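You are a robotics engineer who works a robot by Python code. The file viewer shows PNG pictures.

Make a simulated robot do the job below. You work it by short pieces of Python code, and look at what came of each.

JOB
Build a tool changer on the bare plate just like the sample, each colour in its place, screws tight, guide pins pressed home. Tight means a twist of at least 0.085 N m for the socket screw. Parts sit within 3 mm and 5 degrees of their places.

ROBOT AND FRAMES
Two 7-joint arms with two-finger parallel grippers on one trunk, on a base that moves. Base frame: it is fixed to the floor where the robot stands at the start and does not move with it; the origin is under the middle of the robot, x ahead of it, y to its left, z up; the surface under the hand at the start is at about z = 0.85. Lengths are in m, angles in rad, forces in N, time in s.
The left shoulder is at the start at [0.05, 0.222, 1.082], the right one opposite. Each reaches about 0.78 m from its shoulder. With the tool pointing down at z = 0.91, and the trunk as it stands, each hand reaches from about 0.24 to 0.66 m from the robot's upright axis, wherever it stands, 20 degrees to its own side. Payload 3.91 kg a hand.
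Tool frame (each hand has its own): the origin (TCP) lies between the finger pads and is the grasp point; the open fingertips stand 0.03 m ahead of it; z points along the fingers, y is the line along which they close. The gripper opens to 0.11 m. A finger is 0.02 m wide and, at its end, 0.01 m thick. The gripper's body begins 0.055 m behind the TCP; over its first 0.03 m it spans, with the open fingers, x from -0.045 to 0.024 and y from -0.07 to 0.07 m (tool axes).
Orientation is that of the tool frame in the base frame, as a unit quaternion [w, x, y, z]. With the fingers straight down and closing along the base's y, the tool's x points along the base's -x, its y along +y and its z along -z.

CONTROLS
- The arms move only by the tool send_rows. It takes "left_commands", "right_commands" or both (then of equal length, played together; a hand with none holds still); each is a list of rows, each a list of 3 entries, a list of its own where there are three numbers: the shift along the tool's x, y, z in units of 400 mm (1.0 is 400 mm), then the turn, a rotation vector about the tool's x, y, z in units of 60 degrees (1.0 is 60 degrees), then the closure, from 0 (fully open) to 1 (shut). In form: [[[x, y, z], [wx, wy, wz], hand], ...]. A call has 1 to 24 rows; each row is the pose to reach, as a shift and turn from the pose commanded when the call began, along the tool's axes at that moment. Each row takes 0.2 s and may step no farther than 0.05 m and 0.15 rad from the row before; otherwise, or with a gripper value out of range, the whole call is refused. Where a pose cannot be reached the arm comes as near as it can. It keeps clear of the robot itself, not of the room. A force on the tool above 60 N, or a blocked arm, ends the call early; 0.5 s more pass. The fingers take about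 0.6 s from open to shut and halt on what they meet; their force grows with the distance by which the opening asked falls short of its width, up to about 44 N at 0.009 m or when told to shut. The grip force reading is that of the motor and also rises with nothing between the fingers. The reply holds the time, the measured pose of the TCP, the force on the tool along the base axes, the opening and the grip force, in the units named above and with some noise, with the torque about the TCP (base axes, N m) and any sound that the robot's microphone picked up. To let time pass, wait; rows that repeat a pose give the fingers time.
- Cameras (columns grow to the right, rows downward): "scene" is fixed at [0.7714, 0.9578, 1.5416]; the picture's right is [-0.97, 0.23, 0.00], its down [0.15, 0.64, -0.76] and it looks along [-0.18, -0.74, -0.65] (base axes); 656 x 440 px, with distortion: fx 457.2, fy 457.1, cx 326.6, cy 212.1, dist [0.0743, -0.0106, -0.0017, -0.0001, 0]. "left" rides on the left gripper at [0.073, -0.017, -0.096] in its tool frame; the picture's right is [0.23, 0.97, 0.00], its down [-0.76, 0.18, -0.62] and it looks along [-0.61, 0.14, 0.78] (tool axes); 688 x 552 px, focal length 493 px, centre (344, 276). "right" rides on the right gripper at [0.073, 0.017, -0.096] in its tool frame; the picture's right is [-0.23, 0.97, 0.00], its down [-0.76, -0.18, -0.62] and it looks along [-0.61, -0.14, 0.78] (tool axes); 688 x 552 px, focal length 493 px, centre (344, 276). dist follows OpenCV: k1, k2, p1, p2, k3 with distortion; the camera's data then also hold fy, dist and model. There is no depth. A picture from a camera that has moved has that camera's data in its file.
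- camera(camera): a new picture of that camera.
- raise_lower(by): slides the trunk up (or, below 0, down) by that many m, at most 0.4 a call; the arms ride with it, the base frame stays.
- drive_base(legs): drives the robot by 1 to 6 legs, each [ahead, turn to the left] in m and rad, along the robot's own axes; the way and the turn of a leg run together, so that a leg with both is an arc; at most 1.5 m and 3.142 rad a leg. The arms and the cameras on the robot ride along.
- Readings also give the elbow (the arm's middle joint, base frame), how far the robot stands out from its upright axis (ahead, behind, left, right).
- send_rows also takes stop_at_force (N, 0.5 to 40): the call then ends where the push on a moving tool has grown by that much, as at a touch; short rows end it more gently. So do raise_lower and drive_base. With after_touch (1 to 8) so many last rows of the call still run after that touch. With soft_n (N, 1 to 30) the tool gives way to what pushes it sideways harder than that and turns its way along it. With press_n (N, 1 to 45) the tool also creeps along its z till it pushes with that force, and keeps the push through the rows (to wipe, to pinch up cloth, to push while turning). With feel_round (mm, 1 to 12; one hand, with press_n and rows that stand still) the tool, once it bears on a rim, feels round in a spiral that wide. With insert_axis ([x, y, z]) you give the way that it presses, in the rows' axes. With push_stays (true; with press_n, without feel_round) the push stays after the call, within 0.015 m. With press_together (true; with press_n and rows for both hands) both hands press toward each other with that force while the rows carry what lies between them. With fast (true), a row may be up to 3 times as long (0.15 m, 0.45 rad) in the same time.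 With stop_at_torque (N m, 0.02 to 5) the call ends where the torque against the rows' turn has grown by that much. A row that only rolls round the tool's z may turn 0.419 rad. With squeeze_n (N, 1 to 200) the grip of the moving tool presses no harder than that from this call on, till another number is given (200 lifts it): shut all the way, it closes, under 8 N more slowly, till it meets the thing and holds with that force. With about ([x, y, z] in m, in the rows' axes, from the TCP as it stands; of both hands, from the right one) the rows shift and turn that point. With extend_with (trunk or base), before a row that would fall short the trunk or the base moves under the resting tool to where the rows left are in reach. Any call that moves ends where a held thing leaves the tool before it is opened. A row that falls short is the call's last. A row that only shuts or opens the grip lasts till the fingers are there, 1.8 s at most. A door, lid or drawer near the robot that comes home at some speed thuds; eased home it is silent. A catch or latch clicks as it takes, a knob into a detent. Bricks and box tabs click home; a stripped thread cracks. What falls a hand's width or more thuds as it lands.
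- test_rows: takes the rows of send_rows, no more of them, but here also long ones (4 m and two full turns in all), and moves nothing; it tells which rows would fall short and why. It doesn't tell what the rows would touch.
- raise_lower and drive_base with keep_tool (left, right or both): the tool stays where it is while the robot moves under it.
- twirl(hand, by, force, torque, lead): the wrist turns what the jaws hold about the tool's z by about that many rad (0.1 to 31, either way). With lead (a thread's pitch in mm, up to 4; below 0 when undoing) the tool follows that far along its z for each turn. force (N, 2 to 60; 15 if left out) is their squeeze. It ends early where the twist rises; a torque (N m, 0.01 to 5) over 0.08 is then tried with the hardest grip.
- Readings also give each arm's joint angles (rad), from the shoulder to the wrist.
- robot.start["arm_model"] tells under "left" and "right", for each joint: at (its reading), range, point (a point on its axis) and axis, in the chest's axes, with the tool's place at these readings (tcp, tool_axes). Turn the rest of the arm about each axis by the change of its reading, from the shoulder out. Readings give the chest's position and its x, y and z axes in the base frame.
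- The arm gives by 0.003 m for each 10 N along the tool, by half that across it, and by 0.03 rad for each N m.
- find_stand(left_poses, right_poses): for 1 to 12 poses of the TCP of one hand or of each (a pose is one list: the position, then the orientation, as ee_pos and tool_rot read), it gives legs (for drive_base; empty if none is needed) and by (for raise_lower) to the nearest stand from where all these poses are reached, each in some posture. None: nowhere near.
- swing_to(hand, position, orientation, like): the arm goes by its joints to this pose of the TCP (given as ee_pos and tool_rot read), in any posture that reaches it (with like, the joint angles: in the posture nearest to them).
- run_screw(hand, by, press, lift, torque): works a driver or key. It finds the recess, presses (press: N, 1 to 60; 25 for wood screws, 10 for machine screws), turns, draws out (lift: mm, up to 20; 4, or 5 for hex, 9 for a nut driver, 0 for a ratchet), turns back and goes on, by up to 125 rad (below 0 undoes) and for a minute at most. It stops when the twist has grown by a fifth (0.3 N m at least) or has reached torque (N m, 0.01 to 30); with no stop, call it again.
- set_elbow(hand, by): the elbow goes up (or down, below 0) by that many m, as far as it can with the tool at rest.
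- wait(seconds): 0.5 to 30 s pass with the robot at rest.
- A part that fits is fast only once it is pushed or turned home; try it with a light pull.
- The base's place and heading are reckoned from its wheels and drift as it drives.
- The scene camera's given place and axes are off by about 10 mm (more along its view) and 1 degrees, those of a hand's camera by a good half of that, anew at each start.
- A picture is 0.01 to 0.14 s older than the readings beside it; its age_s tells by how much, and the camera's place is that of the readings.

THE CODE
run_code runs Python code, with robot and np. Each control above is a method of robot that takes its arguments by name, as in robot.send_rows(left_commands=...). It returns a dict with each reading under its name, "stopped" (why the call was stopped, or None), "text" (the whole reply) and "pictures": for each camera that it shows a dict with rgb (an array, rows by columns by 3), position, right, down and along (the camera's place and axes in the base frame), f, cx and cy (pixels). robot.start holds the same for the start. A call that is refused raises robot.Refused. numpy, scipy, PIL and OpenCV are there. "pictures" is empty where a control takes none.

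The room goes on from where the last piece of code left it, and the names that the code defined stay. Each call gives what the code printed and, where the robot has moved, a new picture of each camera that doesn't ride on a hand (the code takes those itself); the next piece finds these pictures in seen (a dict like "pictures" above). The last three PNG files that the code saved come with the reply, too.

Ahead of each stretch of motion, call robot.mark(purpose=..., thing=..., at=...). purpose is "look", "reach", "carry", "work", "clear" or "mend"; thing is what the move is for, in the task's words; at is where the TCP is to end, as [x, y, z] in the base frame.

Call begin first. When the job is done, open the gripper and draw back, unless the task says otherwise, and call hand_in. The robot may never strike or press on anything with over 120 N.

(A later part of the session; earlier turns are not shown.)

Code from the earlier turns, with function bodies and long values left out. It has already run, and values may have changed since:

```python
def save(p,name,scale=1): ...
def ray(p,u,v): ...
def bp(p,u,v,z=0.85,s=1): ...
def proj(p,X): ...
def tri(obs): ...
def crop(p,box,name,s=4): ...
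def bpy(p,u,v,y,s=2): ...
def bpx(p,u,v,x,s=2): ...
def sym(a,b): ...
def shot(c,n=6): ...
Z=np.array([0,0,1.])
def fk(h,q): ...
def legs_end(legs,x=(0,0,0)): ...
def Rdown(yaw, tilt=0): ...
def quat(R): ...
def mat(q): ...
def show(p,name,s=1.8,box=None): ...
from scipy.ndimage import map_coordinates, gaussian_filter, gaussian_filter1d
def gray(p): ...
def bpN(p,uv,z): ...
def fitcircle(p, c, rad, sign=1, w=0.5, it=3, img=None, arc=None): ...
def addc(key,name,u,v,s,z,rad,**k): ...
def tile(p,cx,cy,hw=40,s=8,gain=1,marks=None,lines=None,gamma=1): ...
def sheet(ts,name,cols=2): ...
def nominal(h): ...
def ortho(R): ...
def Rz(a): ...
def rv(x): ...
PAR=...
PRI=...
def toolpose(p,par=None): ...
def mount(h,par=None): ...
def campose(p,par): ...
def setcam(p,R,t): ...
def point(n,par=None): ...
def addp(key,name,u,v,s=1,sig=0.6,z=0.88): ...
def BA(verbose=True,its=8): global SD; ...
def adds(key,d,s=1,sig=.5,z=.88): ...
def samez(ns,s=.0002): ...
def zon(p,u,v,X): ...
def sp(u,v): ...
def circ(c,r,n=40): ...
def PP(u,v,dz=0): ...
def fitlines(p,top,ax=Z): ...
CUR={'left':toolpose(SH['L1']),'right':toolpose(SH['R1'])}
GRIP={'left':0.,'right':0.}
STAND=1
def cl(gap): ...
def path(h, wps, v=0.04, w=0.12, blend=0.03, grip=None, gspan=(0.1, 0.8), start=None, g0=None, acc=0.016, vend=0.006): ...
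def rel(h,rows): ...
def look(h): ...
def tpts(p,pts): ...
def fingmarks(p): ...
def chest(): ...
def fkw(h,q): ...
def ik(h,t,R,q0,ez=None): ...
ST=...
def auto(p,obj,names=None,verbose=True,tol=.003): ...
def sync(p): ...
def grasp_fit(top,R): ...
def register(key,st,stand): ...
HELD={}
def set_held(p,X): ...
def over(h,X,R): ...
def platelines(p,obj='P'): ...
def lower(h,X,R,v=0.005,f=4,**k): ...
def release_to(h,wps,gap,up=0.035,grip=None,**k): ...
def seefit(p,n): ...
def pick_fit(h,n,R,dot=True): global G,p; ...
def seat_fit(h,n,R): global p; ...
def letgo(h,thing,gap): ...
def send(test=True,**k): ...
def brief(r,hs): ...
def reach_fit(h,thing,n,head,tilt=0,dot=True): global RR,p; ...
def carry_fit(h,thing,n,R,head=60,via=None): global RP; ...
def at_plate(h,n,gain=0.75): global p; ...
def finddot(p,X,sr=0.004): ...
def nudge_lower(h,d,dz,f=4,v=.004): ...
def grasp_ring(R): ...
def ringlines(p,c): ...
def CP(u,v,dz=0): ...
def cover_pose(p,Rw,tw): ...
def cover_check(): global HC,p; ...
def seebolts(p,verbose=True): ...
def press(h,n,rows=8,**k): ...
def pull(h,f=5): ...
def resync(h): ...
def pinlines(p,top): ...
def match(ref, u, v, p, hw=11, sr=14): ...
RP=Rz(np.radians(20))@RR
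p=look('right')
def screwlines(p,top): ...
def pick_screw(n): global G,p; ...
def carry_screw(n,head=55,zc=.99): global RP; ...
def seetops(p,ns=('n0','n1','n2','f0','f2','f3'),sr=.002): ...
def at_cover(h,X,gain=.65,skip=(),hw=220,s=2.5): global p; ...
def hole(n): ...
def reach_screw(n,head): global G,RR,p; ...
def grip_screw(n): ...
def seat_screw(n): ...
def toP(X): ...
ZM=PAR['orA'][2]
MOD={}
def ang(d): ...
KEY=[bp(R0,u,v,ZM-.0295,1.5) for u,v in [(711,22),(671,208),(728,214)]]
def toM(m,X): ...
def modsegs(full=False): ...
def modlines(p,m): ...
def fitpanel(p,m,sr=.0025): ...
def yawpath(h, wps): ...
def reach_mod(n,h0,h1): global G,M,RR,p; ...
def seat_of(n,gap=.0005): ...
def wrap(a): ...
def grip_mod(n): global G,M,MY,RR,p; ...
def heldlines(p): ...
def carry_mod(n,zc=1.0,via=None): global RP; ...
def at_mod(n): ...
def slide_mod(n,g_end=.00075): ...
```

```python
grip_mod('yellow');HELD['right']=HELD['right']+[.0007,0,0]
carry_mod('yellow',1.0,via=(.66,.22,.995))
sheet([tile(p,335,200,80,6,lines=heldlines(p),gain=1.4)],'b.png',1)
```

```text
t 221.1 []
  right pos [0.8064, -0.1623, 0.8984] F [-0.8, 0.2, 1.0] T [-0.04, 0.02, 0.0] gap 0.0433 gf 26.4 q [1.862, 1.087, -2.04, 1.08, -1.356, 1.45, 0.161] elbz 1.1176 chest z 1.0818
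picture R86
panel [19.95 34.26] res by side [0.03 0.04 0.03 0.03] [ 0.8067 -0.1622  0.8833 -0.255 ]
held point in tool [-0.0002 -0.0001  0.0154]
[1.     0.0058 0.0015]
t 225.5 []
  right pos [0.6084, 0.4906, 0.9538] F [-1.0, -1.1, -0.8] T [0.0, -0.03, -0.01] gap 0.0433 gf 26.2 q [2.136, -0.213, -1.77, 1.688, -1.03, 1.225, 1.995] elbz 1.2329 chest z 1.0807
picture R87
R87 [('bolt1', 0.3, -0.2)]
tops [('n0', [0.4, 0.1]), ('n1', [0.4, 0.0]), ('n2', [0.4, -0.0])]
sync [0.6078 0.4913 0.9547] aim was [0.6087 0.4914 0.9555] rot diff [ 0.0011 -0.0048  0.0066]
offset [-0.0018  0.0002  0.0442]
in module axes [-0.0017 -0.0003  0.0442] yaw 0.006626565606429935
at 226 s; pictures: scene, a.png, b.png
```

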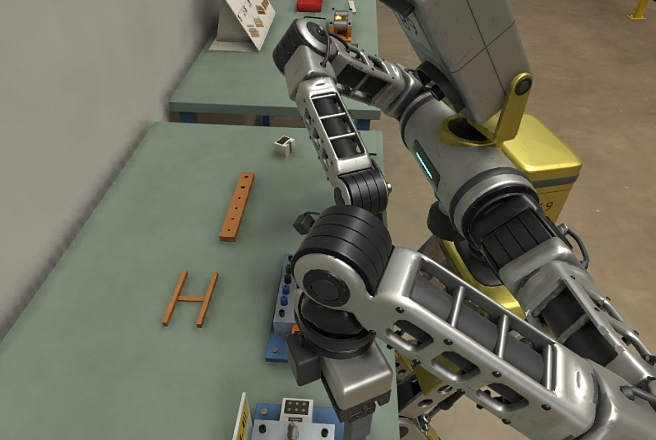

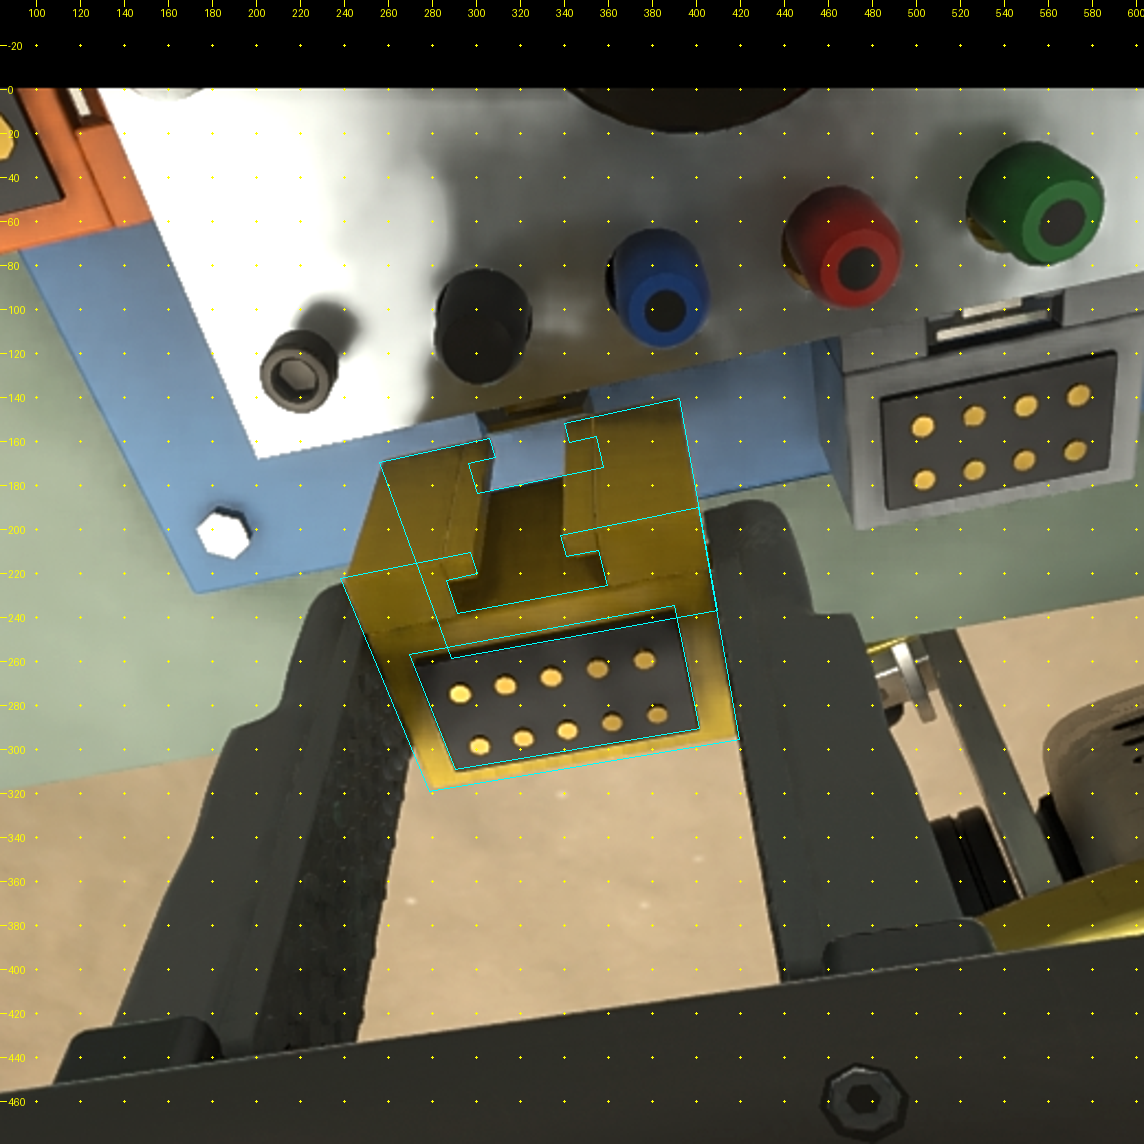

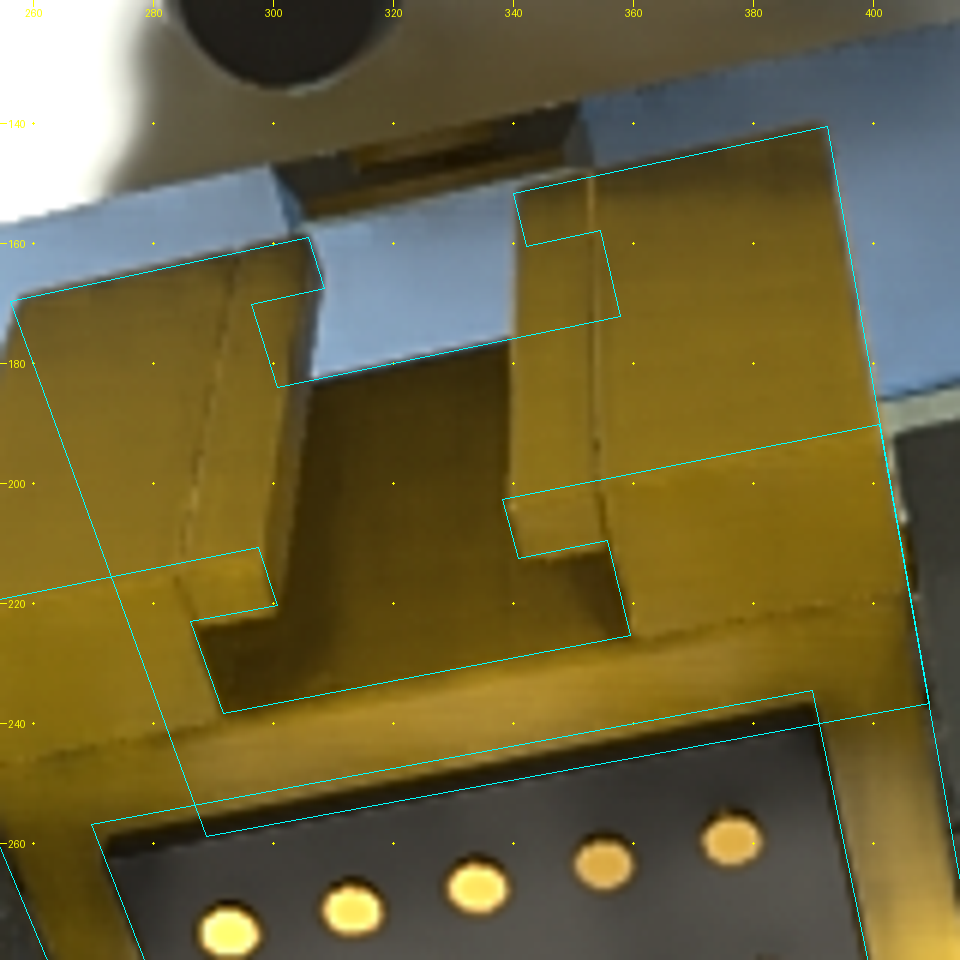

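```python
if slide_mod('yellow'):
    sheet([tile(p,335,230,100,5,gain=1.6)],'b.png',1)
    letgo('right','yellow module',.055)
    CUR['right']=(RP,CUR['right'][1]-.0005*Z)
    m=MOD['white'];RR=Rdown(np.radians(-44.4));G=m[:3]+.016*Z;t=CUR['right'][1]
    rows=path('right',[(np.r_[t[:2],.99],RP)]+yawpath('right',[((.68,.18,.985),-118),(G+.065*Z,-48),(G+.03*Z,-44.4)]),blend=.04,v=.049,w=.148,acc=.022,grip=cl(.062),gspan=(.3,.8));print(len(rows))
    robot.mark(purpose="reach",thing="white module",at=G.tolist())
    send(right=rows)
    p=look('right');M=fitpanel(p,m);print('moved',M-m)
    sheet([tile(p,344,200,120,4,lines=modlines(p,M),gain=1.1)],'a.png',1)
```

```text
t 228.2 []
  right pos [0.6097, 0.4913, 0.9104] F [0.0, -0.5, 2.9] T [-0.05, 0.08, 0.01] gap 0.0433 gf 26.6 q [2.075, -0.251, -1.859, 1.702, -1.098, 1.136, 2.023] elbz 1.2117 chest z 1.0808
picture R88
R88 [('bolt1', 0.4, -0.7)]
tops [('n0', [0.2, -0.3]), ('n1', [0.2, -0.4]), ('n2', [0.3, -0.4])]
sync [0.61   0.4913 0.9105] aim was [0.6095 0.4912 0.9095] rot diff [-0.0005 -0.0041  0.0054]
offset [ 0.0003  0.0002 -0.0001]
in module axes [ 0.0003  0.0003 -0.0001] yaw 0.00542648311701921
t 228.8 []
  right pos [0.6093, 0.4908, 0.9086] F [0.1, -0.7, 0.2] T [0.02, 0.0, 0.01] gap 0.0553 gf 0.1 q [2.072, -0.255, -1.862, 1.7, -1.098, 1.134, 2.026] elbz 1.2138 chest z 1.0807
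22
t 233.7 []
  right pos [0.632, -0.0758, 0.9299] F [0.1, 0.9, 0.1] T [0.01, 0.01, 0.0] gap 0.0612 gf 0.1 q [1.813, 1.682, -1.66, 2.063, -1.522, 1.717, -2.021] elbz 1.0762 chest z 1.081
picture R89
panel [19.53 33.84] res by side [0.03 0.04 0.02 0.  ] [ 0.6333 -0.0759  0.8833  2.3724]
moved [ 0.0002 -0.0002  0.      0.0051]
at 234 s; pictures: scene, b.png, a.png
```

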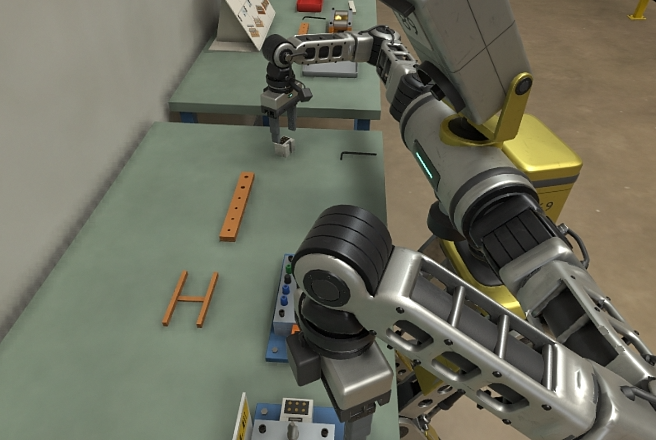

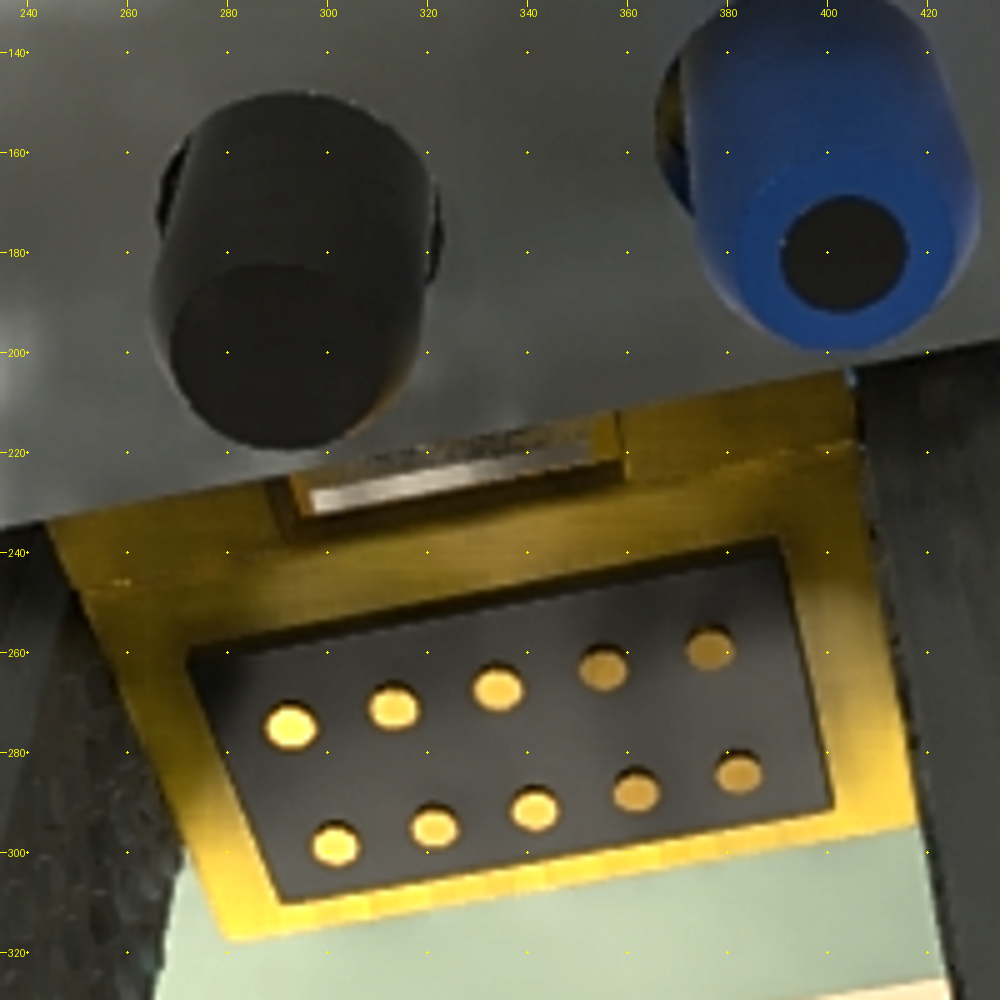

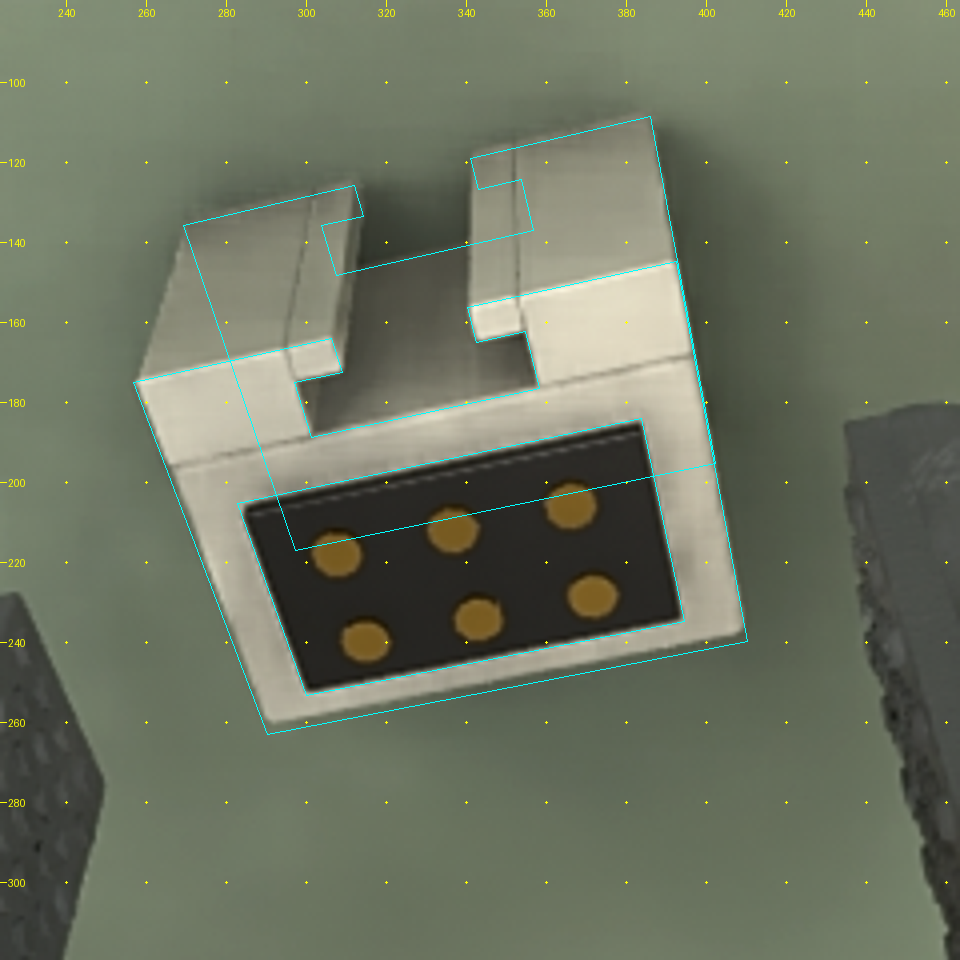

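```python
grip_mod('white');HELD['right']=HELD['right']+[.0005,0,0]
carry_mod('white',.985,via=(.68,.15,.985))
sheet([tile(p,335,200,80,6,lines=heldlines(p),gain=1.2)],'b.png',1)
```

```text
t 235.9 []
  right pos [0.6341, -0.0763, 0.8977] F [0.1, 0.0, -0.8] T [0.0, 0.0, -0.01] gap 0.0432 gf 26.5 q [1.785, 1.691, -1.735, 2.066, -1.573, 1.625, -2.033] elbz 1.072 chest z 1.0795
picture R90
panel [19.75 33.92] res by side [0.03 0.03 0.01 0.03] [ 0.6332 -0.0759  0.8833  2.3712]
held point in tool [0.0008 0.     0.0149]
[ 1.      0.0036 -0.0013]
t 239.2 []
  right pos [0.6437, 0.3454, 0.9539] F [-0.7, 0.5, -1.4] T [0.01, 0.0, -0.01] gap 0.0432 gf 26.7 q [1.972, 0.312, -1.724, 2.056, -1.239, 1.377, 0.367] elbz 1.1922 chest z 1.0826
picture R91
R91 [('bolt0', -0.8, 0.1), ('bolt2', -0.6, -0.1)]
tops [('n0', [-0.7, 0.2])]
sync [0.6438 0.3457 0.953 ] aim was [0.643  0.3455 0.955 ] rot diff [ 0.0013  0.0009 -0.0021]
offset [ 0.0005 -0.0007  0.043 ]
in module axes [-0.0006 -0.0007  0.043 ] yaw -0.0021120789759128122
at 239 s; pictures: scene, a.png, b.png
```

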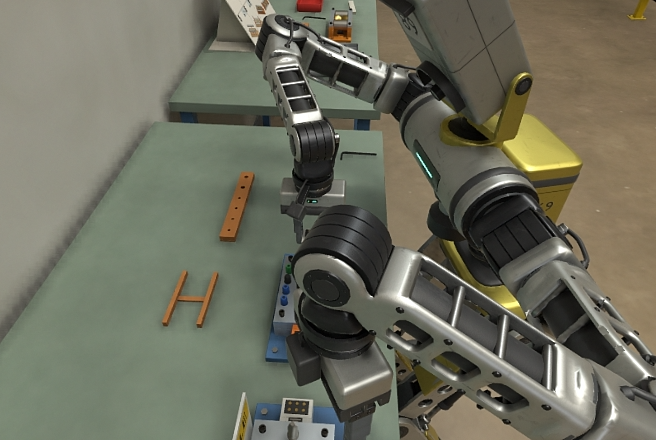

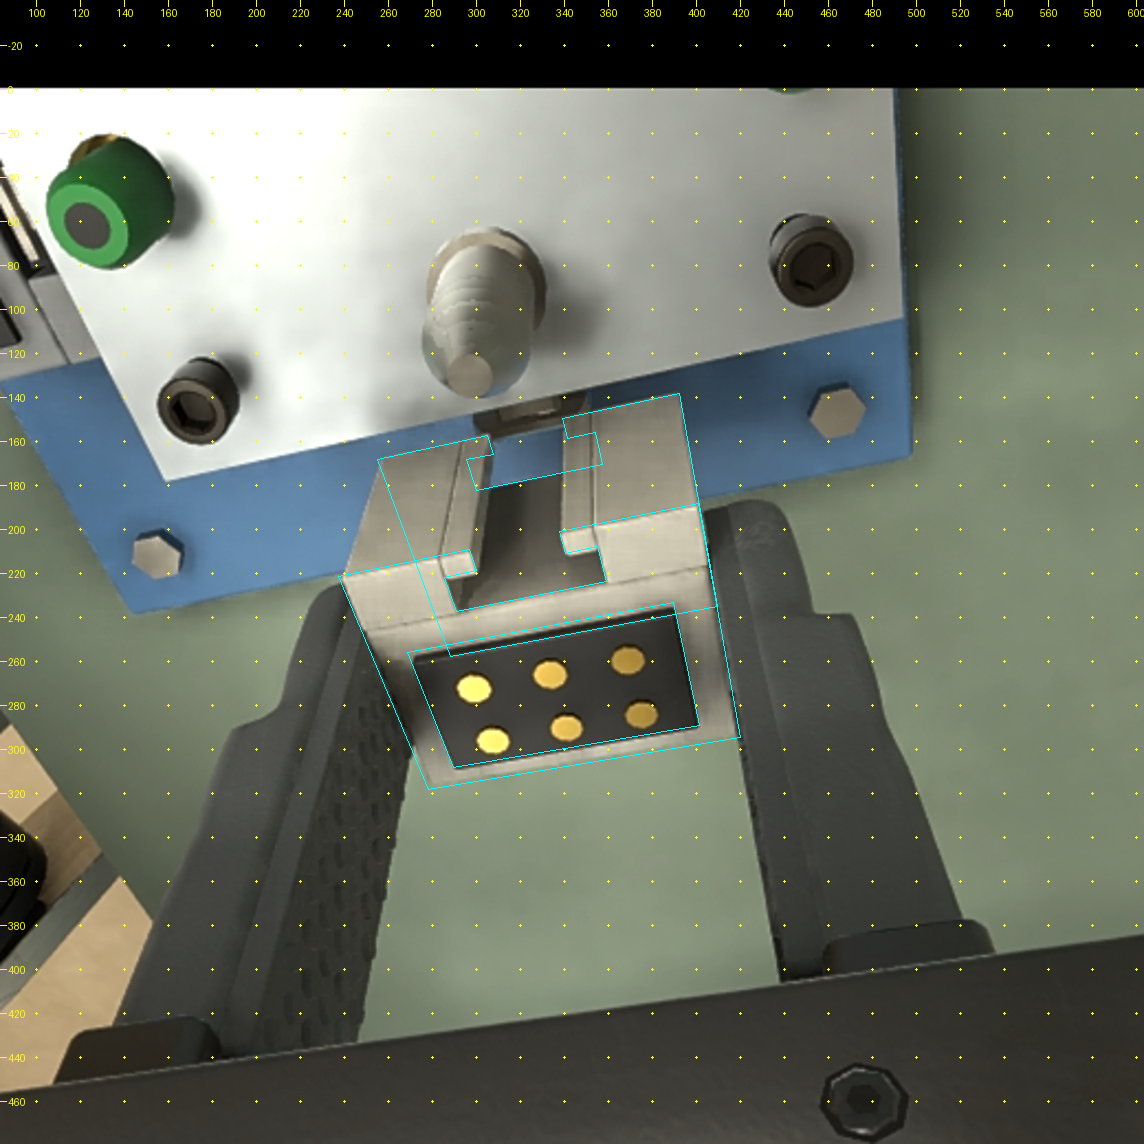

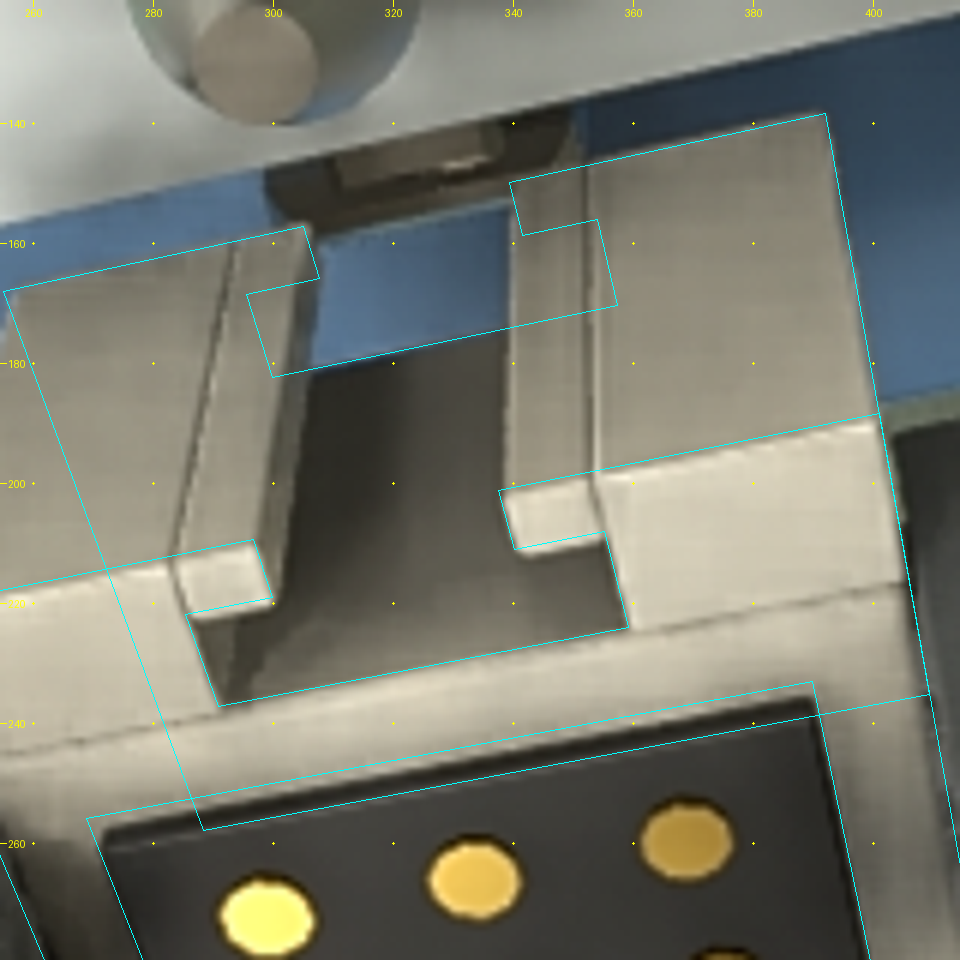

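```python
adds(p['key'],dict(Wg0=(296.9,130)));BA(False)
HELD['right']=HELD['right']+[-.0004,0,.0008]
if slide_mod('white',.0005):
    letgo('right','white module',.058);resync('right')
kd=(KEY[1]-KEY[0]);kd/=np.linalg.norm(kd);KH=ang(kd)
KG=KEY[0]+.032*kd;KG[2]=ZM-.032+.031
ST0=ST;q0=np.array([1.8,1.7,-1.7,2.2,-1.5,1.6,-2.5])
for back,up,turn in [(0,0,0),(0,.1,0),(0,.14,0),(.1,0,0),(.14,0,0),(.18,0,0),(0,0,-.3),(.1,.06,0)]:
    ST=dict(ST0);A0=np.array(ST0['chest axes']).T;ST['chest position']=np.array(ST0['chest position'])-A0[:,0]*back+up*Z;ST['chest axes']=(Rz(turn)@A0).T
    for dz in (0,.06):
        q,e=ik('right',KG+dz*Z,Rdown(KH),q0);print(back,up,turn,dz,q.round(2),round(e,4),fkw('right',q)[2][3])
ST=ST0
```

```text
t 241.9 []
  right pos [0.6436, 0.346, 0.91] F [-0.8, 0.6, -0.5] T [0.0, -0.01, -0.06] gap 0.0432 gf 26.3 q [1.899, 0.29, -1.801, 2.075, -1.353, 1.307, 0.405] elbz 1.1718 chest z 1.0826
picture R92
R92 [('bolt0', 0.5, -0.5), ('bolt2', 0.3, -0.3)]
tops [('n0', [0.3, -0.5]), ('f0', [0.0, -0.2])]
sync [0.6439 0.3469 0.9105] aim was [0.6434 0.3468 0.9098] rot diff [ 0.0002 -0.0005 -0.0009]
offset [ 0.0005  0.0001 -0.0004]
in module axes [ 0.0002 -0.0005 -0.0004] yaw -0.000774044903167237
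t 242.5 []
  right pos [0.6437, 0.346, 0.91] F [0.1, 0.1, 0.7] T [0.0, 0.01, 0.02] gap 0.0582 gf 0.0 q [1.897, 0.29, -1.801, 2.075, -1.353, 1.307, 0.405] elbz 1.1718 chest z 1.0826
0 0 0 0 [ 0.51  2.56 -1.3   2.51 -1.2   0.7  -3.  ] 0.0362 [ 0.264  -0.0326  1.2929]
0 0 0 0.06 [ 1.16  2.57 -1.17  2.51 -1.17  1.41 -2.9 ] 0.0322 [ 0.1586 -0.0261  1.1859]
0 0.1 0 0 [ 0.97  2.19 -1.89  2.51 -2.06  0.83 -2.42] 0.014 [ 0.2394 -0.1056  1.2652]
0 0.1 0 0.06 [ 0.93  2.36 -1.6   2.51 -1.63  0.93 -2.73] 0.0316 [ 0.2145 -0.0738  1.3008]
0 0.14 0 0 [ 1.54  2.29 -2.35  2.49 -2.25  1.1  -2.51] 0.0 [ 0.1867 -0.0826  1.2146]
0 0.14 0 0.06 [ 0.97  2.25 -1.81  2.51 -1.91  0.86 -2.54] 0.0214 [ 0.2284 -0.0955  1.3149]
0.1 0 0 0 [ 1.73  2.02 -1.74  2.5  -1.63  1.61 -2.38] 0.0 [ 0.1619 -0.1255  1.0617]
0.1 0 0 0.06 [ 1.84  1.98 -1.54  2.48 -1.41  1.82 -2.35] 0.0 [ 0.1746 -0.1303  1.0569]
0.14 0 0 0 [ 1.74  1.85 -1.76  2.39 -1.62  1.59 -2.33] 0.0 [ 0.1682 -0.1403  1.0683]
0.14 0 0 0.06 [ 1.84  1.83 -1.59  2.38 -1.44  1.79 -2.31] 0.0 [ 0.1774 -0.1425  1.0673]
0.18 0 0 0 [ 1.74  1.7  -1.77  2.27 -1.61  1.56 -2.3 ] 0.0 [ 0.1713 -0.1467  1.0754]
0.18 0 0 0.06 [ 1.85  1.68 -1.63  2.26 -1.46  1.75 -2.29] 0.0 [ 0.1774 -0.1474  1.0776]
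0 0 -0.3 0 [ 1.39  1.82 -1.46  2.51 -1.57  1.5  -2.48] 0.0158 [ 0.1671 -0.1187  1.0945]
0 0 -0.3 0.06 [ 1.68  1.8  -1.41  2.51 -1.34  1.75 -2.44] 0.0118 [ 0.1702 -0.1207  1.0803]
0.1 0.06 0 0 [ 1.63  1.99 -1.95  2.46 -1.84  1.39 -2.36] 0.0 [ 0.1691 -0.129   1.1287]
0.1 0.06 0 0.06 [ 1.73  2.02 -1.74  2.5  -1.63  1.61 -2.38] 0.0 [ 0.1619 -0.1255  1.1217]
at 243 s; pictures: scene, a.png
```

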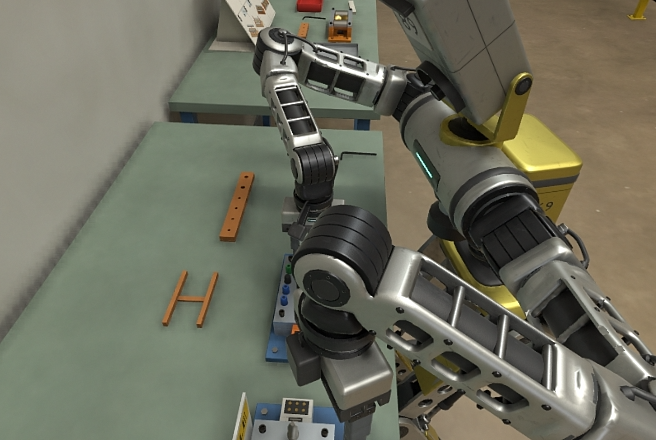

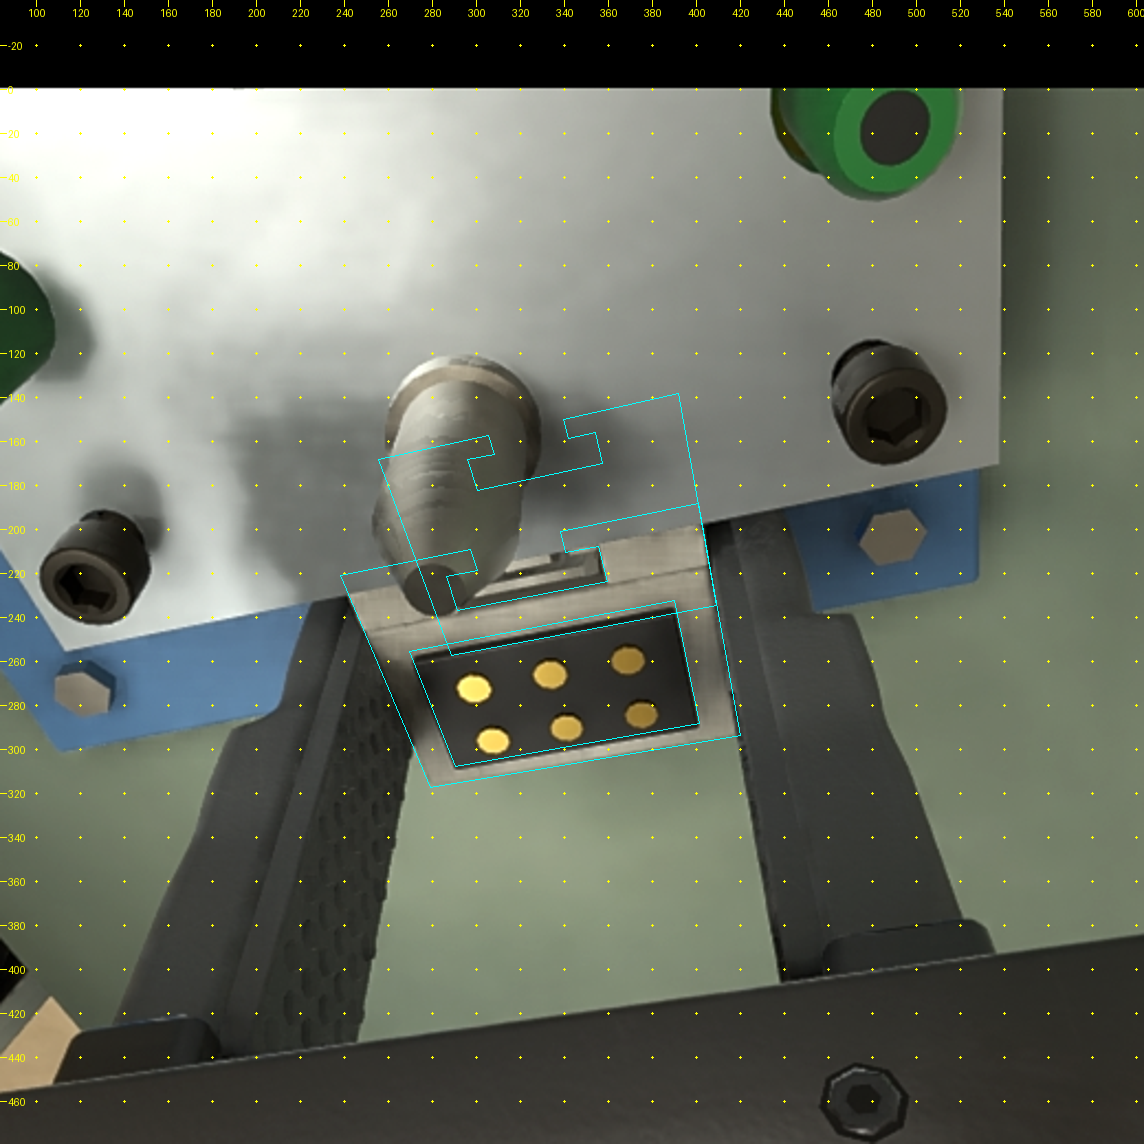

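```python
def meas(h,r=None):
    r=r or ST;R,t=mat(r[h+'_tool_rot']),np.array(r[h+'_ee_pos']);s=PAR.get('st%d'%STAND)
    if s is not None: R=Rz(s[2])@R;t=Rz(s[2])@t+[s[0],s[1],0]
    return R,t
def send(test=True,**k):
    global ST
    rows={h:k.pop(h) for h in ('left','right') if h in k};N=max(len(x) for x in rows.values())
    rows={h:x+[x[-1]]*(N-len(x)) for h,x in rows.items()}
    assert N<=24,N
    cmd={h+'_commands':rel(h,x) for h,x in rows.items()}
    if test:
        t=robot.test_rows(**cmd)['text']
        if 'every row is in reach' not in t or 'fall short' in t: raise RuntimeError(t)
    r=robot.send_rows(**cmd,**k);ST=r;brief(r,rows)
    for h,x in rows.items():
        m=meas(h);const=all(np.allclose(y[1],x[-1][1],atol=1e-6) for y in x)
        if r['stopped'] or 'press_n' in k or 'soft_n' in k or np.linalg.norm(m[1]-x[-1][0])>0.004: CUR[h]=(x[-1][1] if const and 'soft_n' not in k else m[0],m[1])
        else: CUR[h]=(x[-1][1],x[-1][0])
        GRIP[h]=x[-1][2]
    return r
def resync(h): CUR[h]=(CUR[h][0],meas(h)[1])
robot.mark(purpose="reach",thing="hex key",at=KG.tolist())
t=CUR['right'][1]
send(right=path('right',[(np.r_[t[:2],.985],RP)]+yawpath('right',[((.625,.04,.985),-35)]),blend=.035,v=.047,w=.143,grip=cl(.022),gspan=(.4,.9)))
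before={h:meas(h) for h in ('left','right')};c0=chest()
r=robot.drive_base(legs=[[-0.15,0]]);ST=r;brief(r,['left','right']);c1=chest();print(c0,c1)
STAND=2;PAR['st2']=np.zeros(3);PRI['st2']=(0,[.004,.004,.006])
dR=Rz(ang(c1[0][:,0])-ang(c0[0][:,0]))
for h in before: CUR[h]=(dR@CUR[h][0],meas(h)[1])
RR=Rdown(KH)
send(right=path('right',[(KG+.06*Z,RR),(KG+.025*Z,RR)],blend=.03))
p=look('right')
sheet([tile(p,344,220,220,2.5,lines=[proj(p,np.array(KEY))],gain=1.3)],'a.png',1)
```

```text
t 245.6 []
  right pos [0.6242, 0.0401, 0.9869] F [0.3, 0.9, 0.0] T [0.01, 0.0, 0.02] gap 0.0218 gf 0.0 q [1.951, 1.457, -1.585, 2.286, -1.297, 1.812, -1.709] elbz 1.101 chest z 1.0825
t 247.2 []
  left pos [0.553, 0.7343, 1.0992] F [0.7, 0.1, 0.2] T [0.01, 0.02, 0.03] gap 0.0751 gf 0.0 q [2.447, 1.272, -1.892, 1.81, -1.19, 2.012, -2.353] elbz 1.1585 chest z 1.0819
  right pos [0.4764, 0.045, 0.987] F [-0.4, -0.4, 0.6] T [0.04, -0.02, 0.0] gap 0.0218 gf 0.1 q [1.951, 1.456, -1.585, 2.286, -1.297, 1.812, -1.707] elbz 1.0997 chest z 1.0819
(array([[ 0.9994,  0.0356,  0.    ],
       [-0.0356,  0.9994,  0.    ],
       [ 0.    ,  0.    ,  1.    ]]), array([0.3391, 0.3674, 1.0825])) (array([[ 0.9993,  0.0372, -0.0003],
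       [-0.0372,  0.9993,  0.    ],
       [ 0.0003,  0.    ,  1.    ]]), array([0.192 , 0.3725, 1.0819]))
t 249.4 []
  right pos [0.4294, -0.0181, 0.9072] F [0.9, -0.6, -0.1] T [-0.06, 0.0, 0.02] gap 0.0218 gf 0.1 q [1.789, 1.817, -1.698, 2.372, -1.55, 1.665, -2.318] elbz 1.0676 chest z 1.0819
picture R93
at 249 s; pictures: scene, a.png
```

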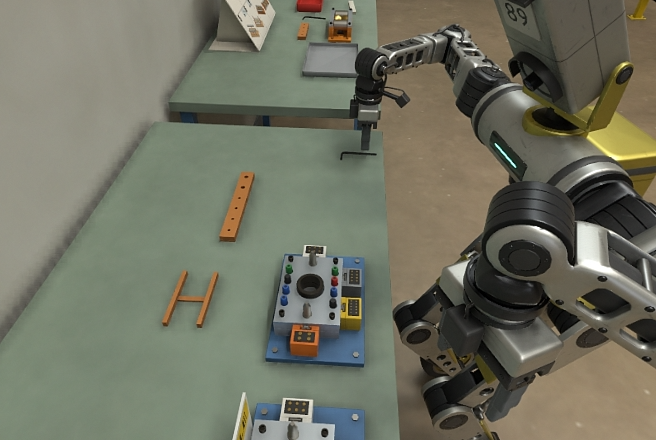

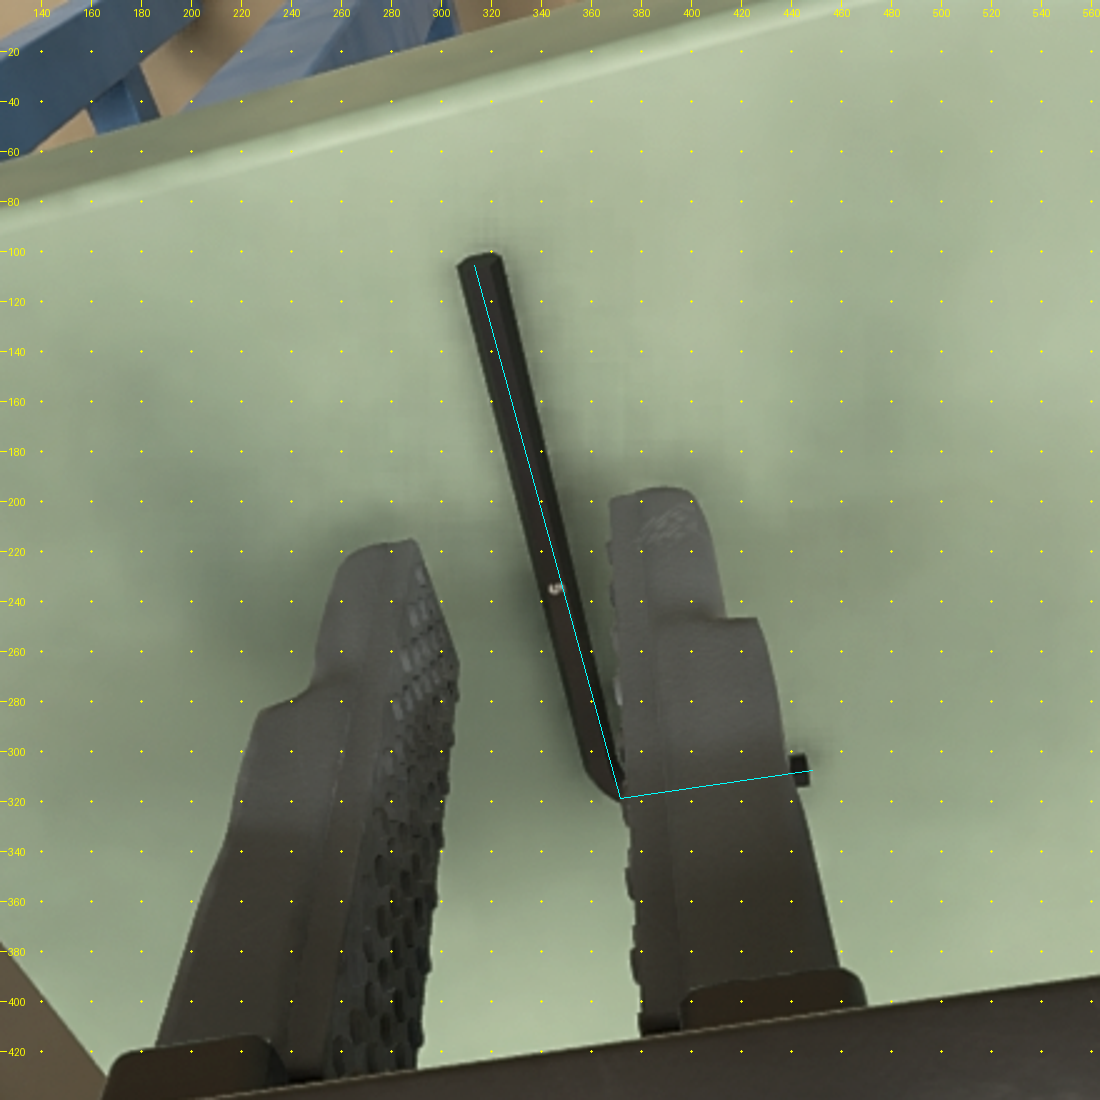

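```python
ZT=ZM-.032
def centreline(p,rows_,u0,hw=22):
    g=gray(p);o=[]
    for v,u in zip(rows_,u0):
        x=np.arange(int(u-hw),int(u+hw));xs=np.linspace(x[0],x[-1],len(x)*8);d=gaussian_filter1d(np.interp(xs,x,g[int(v),x]),5,order=1)
        o.append(((xs[np.argmin(d)]+xs[np.argmax(d)])/2,int(v),xs[np.argmax(d)]-xs[np.argmin(d)]))
    return np.array(o)
vs=np.arange(112,240,8);c=centreline(p,vs,315.8+(vs-104)*.24,14);k=np.polyfit(c[:,1],c[:,0],1);print(k,c[:,2].round(1))
K0=bp(p,np.polyval(k,104),104,ZT+.0025);K1=bp(p,np.polyval(k,317.5),317.5,ZT+.0025);K2=bp(p,446.5,307.3,ZT+.0025)
kd=(K1-K0)/np.linalg.norm(K1-K0);print(K0,K1,K2,np.linalg.norm(K1-K0),(K2-K0)@kd,np.linalg.norm(K2-K1),np.degrees(ang(kd)))
KEYHOME=(K0.copy(),kd.copy())
sync(p)
RR=Rdown(ang(kd));KG=K0+.028*kd;KG[2]=ZT+.0305
r=send(right=path('right',[(KG,RR)],v=.01)+[(KG,RR,1.)]*2,squeeze_n=44)
p=look('right')
def keypts(tip,d,s,L=.0915): return np.array([tip,tip+L*d,tip+L*d+.032*s])
sheet([tile(p,344,260,160,3.5,lines=[proj(p,keypts(K0,kd,np.cross(Z,kd)))],gain=1.5)],'a.png',1)
```

```text
[  0.2433 289.7485] [18.9 18.8 18.8 18.2 18.3 17.9 17.7 17.6 17.6 17.1 16.8 16.6 16.3 16.3
 16.2 16. ]
[ 0.3987 -0.0071  0.8538] [ 0.484  -0.0364  0.8538] [ 0.4954 -0.0058  0.8538] 0.09019743250667017 0.0910248647565063 0.03264419988502652 -18.941714377913737
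sync [ 0.4294 -0.018   0.9065] aim was [ 0.4294 -0.0174  0.9073] rot diff [-0.0027 -0.0059  0.0004]
t 251.1 []
  right pos [0.425, -0.0163, 0.8823] F [0.3, -0.5, -0.6] T [-0.01, 0.01, 0.04] gap 0.0042 gf 44.0 q [1.806, 1.836, -1.82, 2.388, -1.632, 1.6, -2.292] elbz 1.0616 chest z 1.0831
picture R94
at 251 s; pictures: scene, a.png
```

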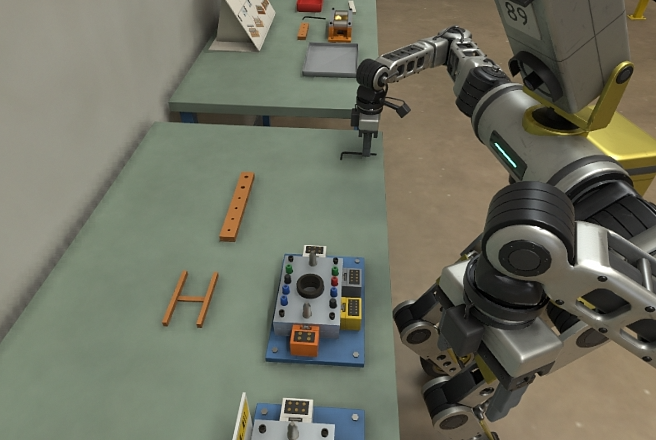

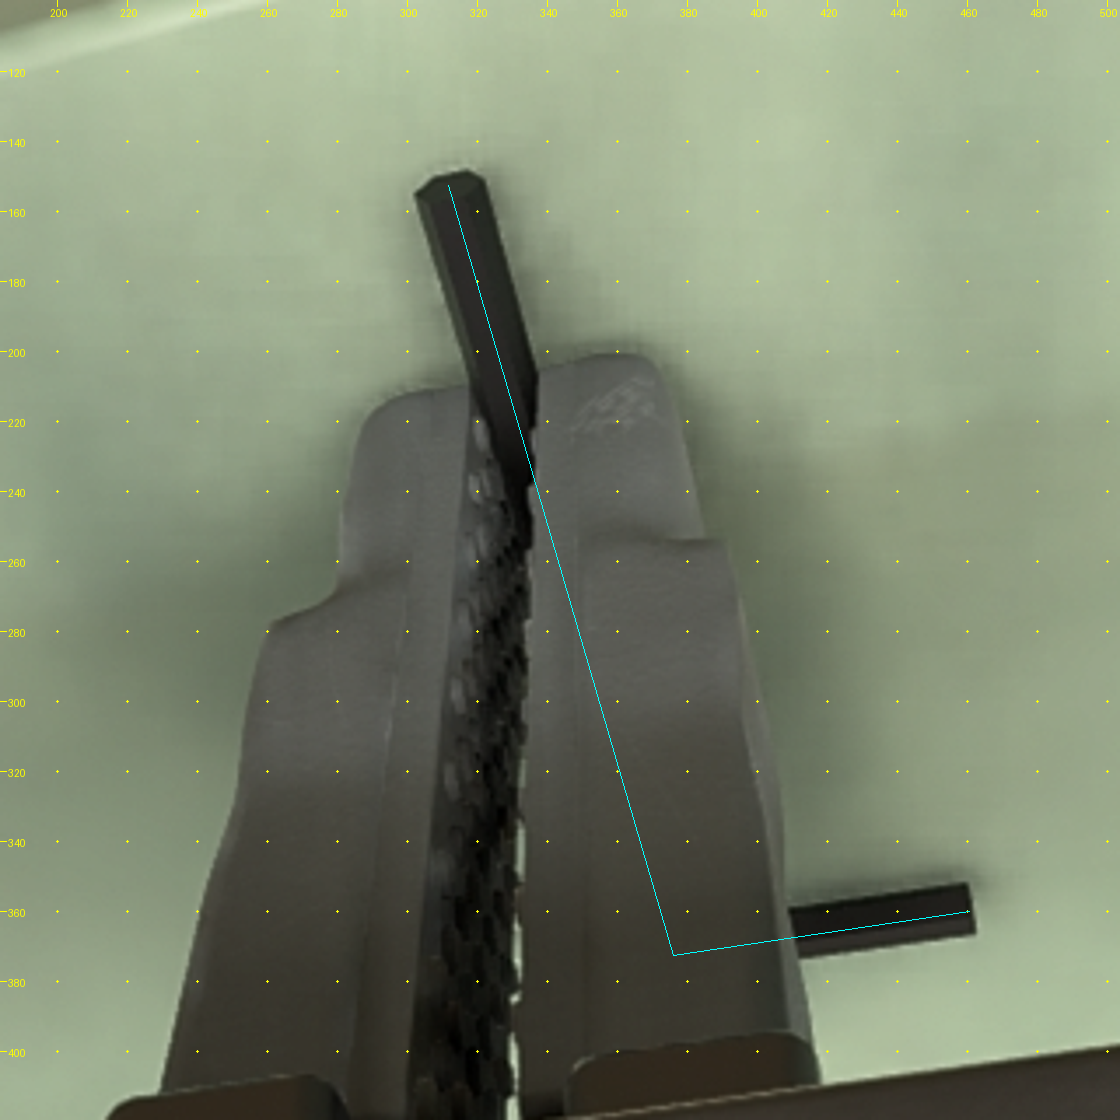

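```python
KR_TIP=np.array([.028,0,.0285])
RH=Rdown(np.radians(55),np.radians(45));TR=np.array([.58,.24,1.04])
def left_at_key(RH,TR,d):
    RL=RH[:,[1,2,0]];return TR+RH@KR_TIP-d*RL[:,2],RL
TL,RL=left_at_key(RH,TR,.078+.055)
print(ik('right',TR,RH,np.array(ST['right_joint angles'])),ik('left',TL,RL,np.array(ST['left_joint angles'])),ik('left',left_at_key(RH,TR,.078)[0],RL,np.array(ST['left_joint angles'])),TL)
rr=path('right',[(CUR['right'][1]+[.005,0,.07],RR),(np.array([.55,.10,1.01]),Rdown(np.radians(20),np.radians(20))),(TR,RH)],blend=.05,v=.035)
ll=path('left',[(TL-.06*RL[:,2],RL),(TL,RL)],blend=.05,v=.035,grip=cl(.028));print(len(rr),len(ll))
robot.mark(purpose="carry",thing="hex key",at=TR.tolist())
send(right=rr,left=ll)
pr=look('right');p=look('left')
def keyworld(pr):
    R,t=toolpose(pr);return keypts(t+R@KR_TIP,-R[:,0],R[:,1])
sheet([tile(q,344,260,200,1.6,lines=[proj(q,keyworld(pr))],gain=1.3) for q in (p,pr)],'a.png')
sheet([tile(p,344,160,110,5,lines=[proj(p,keyworld(pr))],gain=1.6)],'b.png',1)
```

```text
(array([ 1.8241,  1.1279, -1.4901,  2.2612, -1.4284,  0.9634, -2.9437]), np.float64(3.167268613763284e-07)) (array([ 1.8264,  0.2765, -1.4896,  1.1629, -0.6699,  1.5033, -2.7346]), np.float64(6.845495001168992e-07)) (array([ 1.7626,  0.2544, -1.5039,  1.2835, -0.7255,  1.3649, -2.6844]), np.float64(5.687941346557176e-07)) [0.6341 0.3173 1.0941]
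17 15
t 254.9 []
  left pos [0.6327, 0.3181, 1.0932] F [-0.5, -0.7, 0.0] T [0.0, 0.0, 0.0] gap 0.028 gf 0.0 q [1.89, 0.279, -1.6, 1.168, -0.571, 1.466, -2.786] elbz 1.1758 chest z 1.0817
  right pos [0.5801, 0.2394, 1.0402] F [0.2, 0.4, -0.3] T [0.02, 0.0, -0.01] gap 0.0042 gf 44.2 q [1.84, 1.129, -1.501, 2.264, -1.428, 0.958, -2.939] elbz 1.1204 chest z 1.0817
picture R95
picture L96
at 255 s; pictures: scene, a.png, b.png
```

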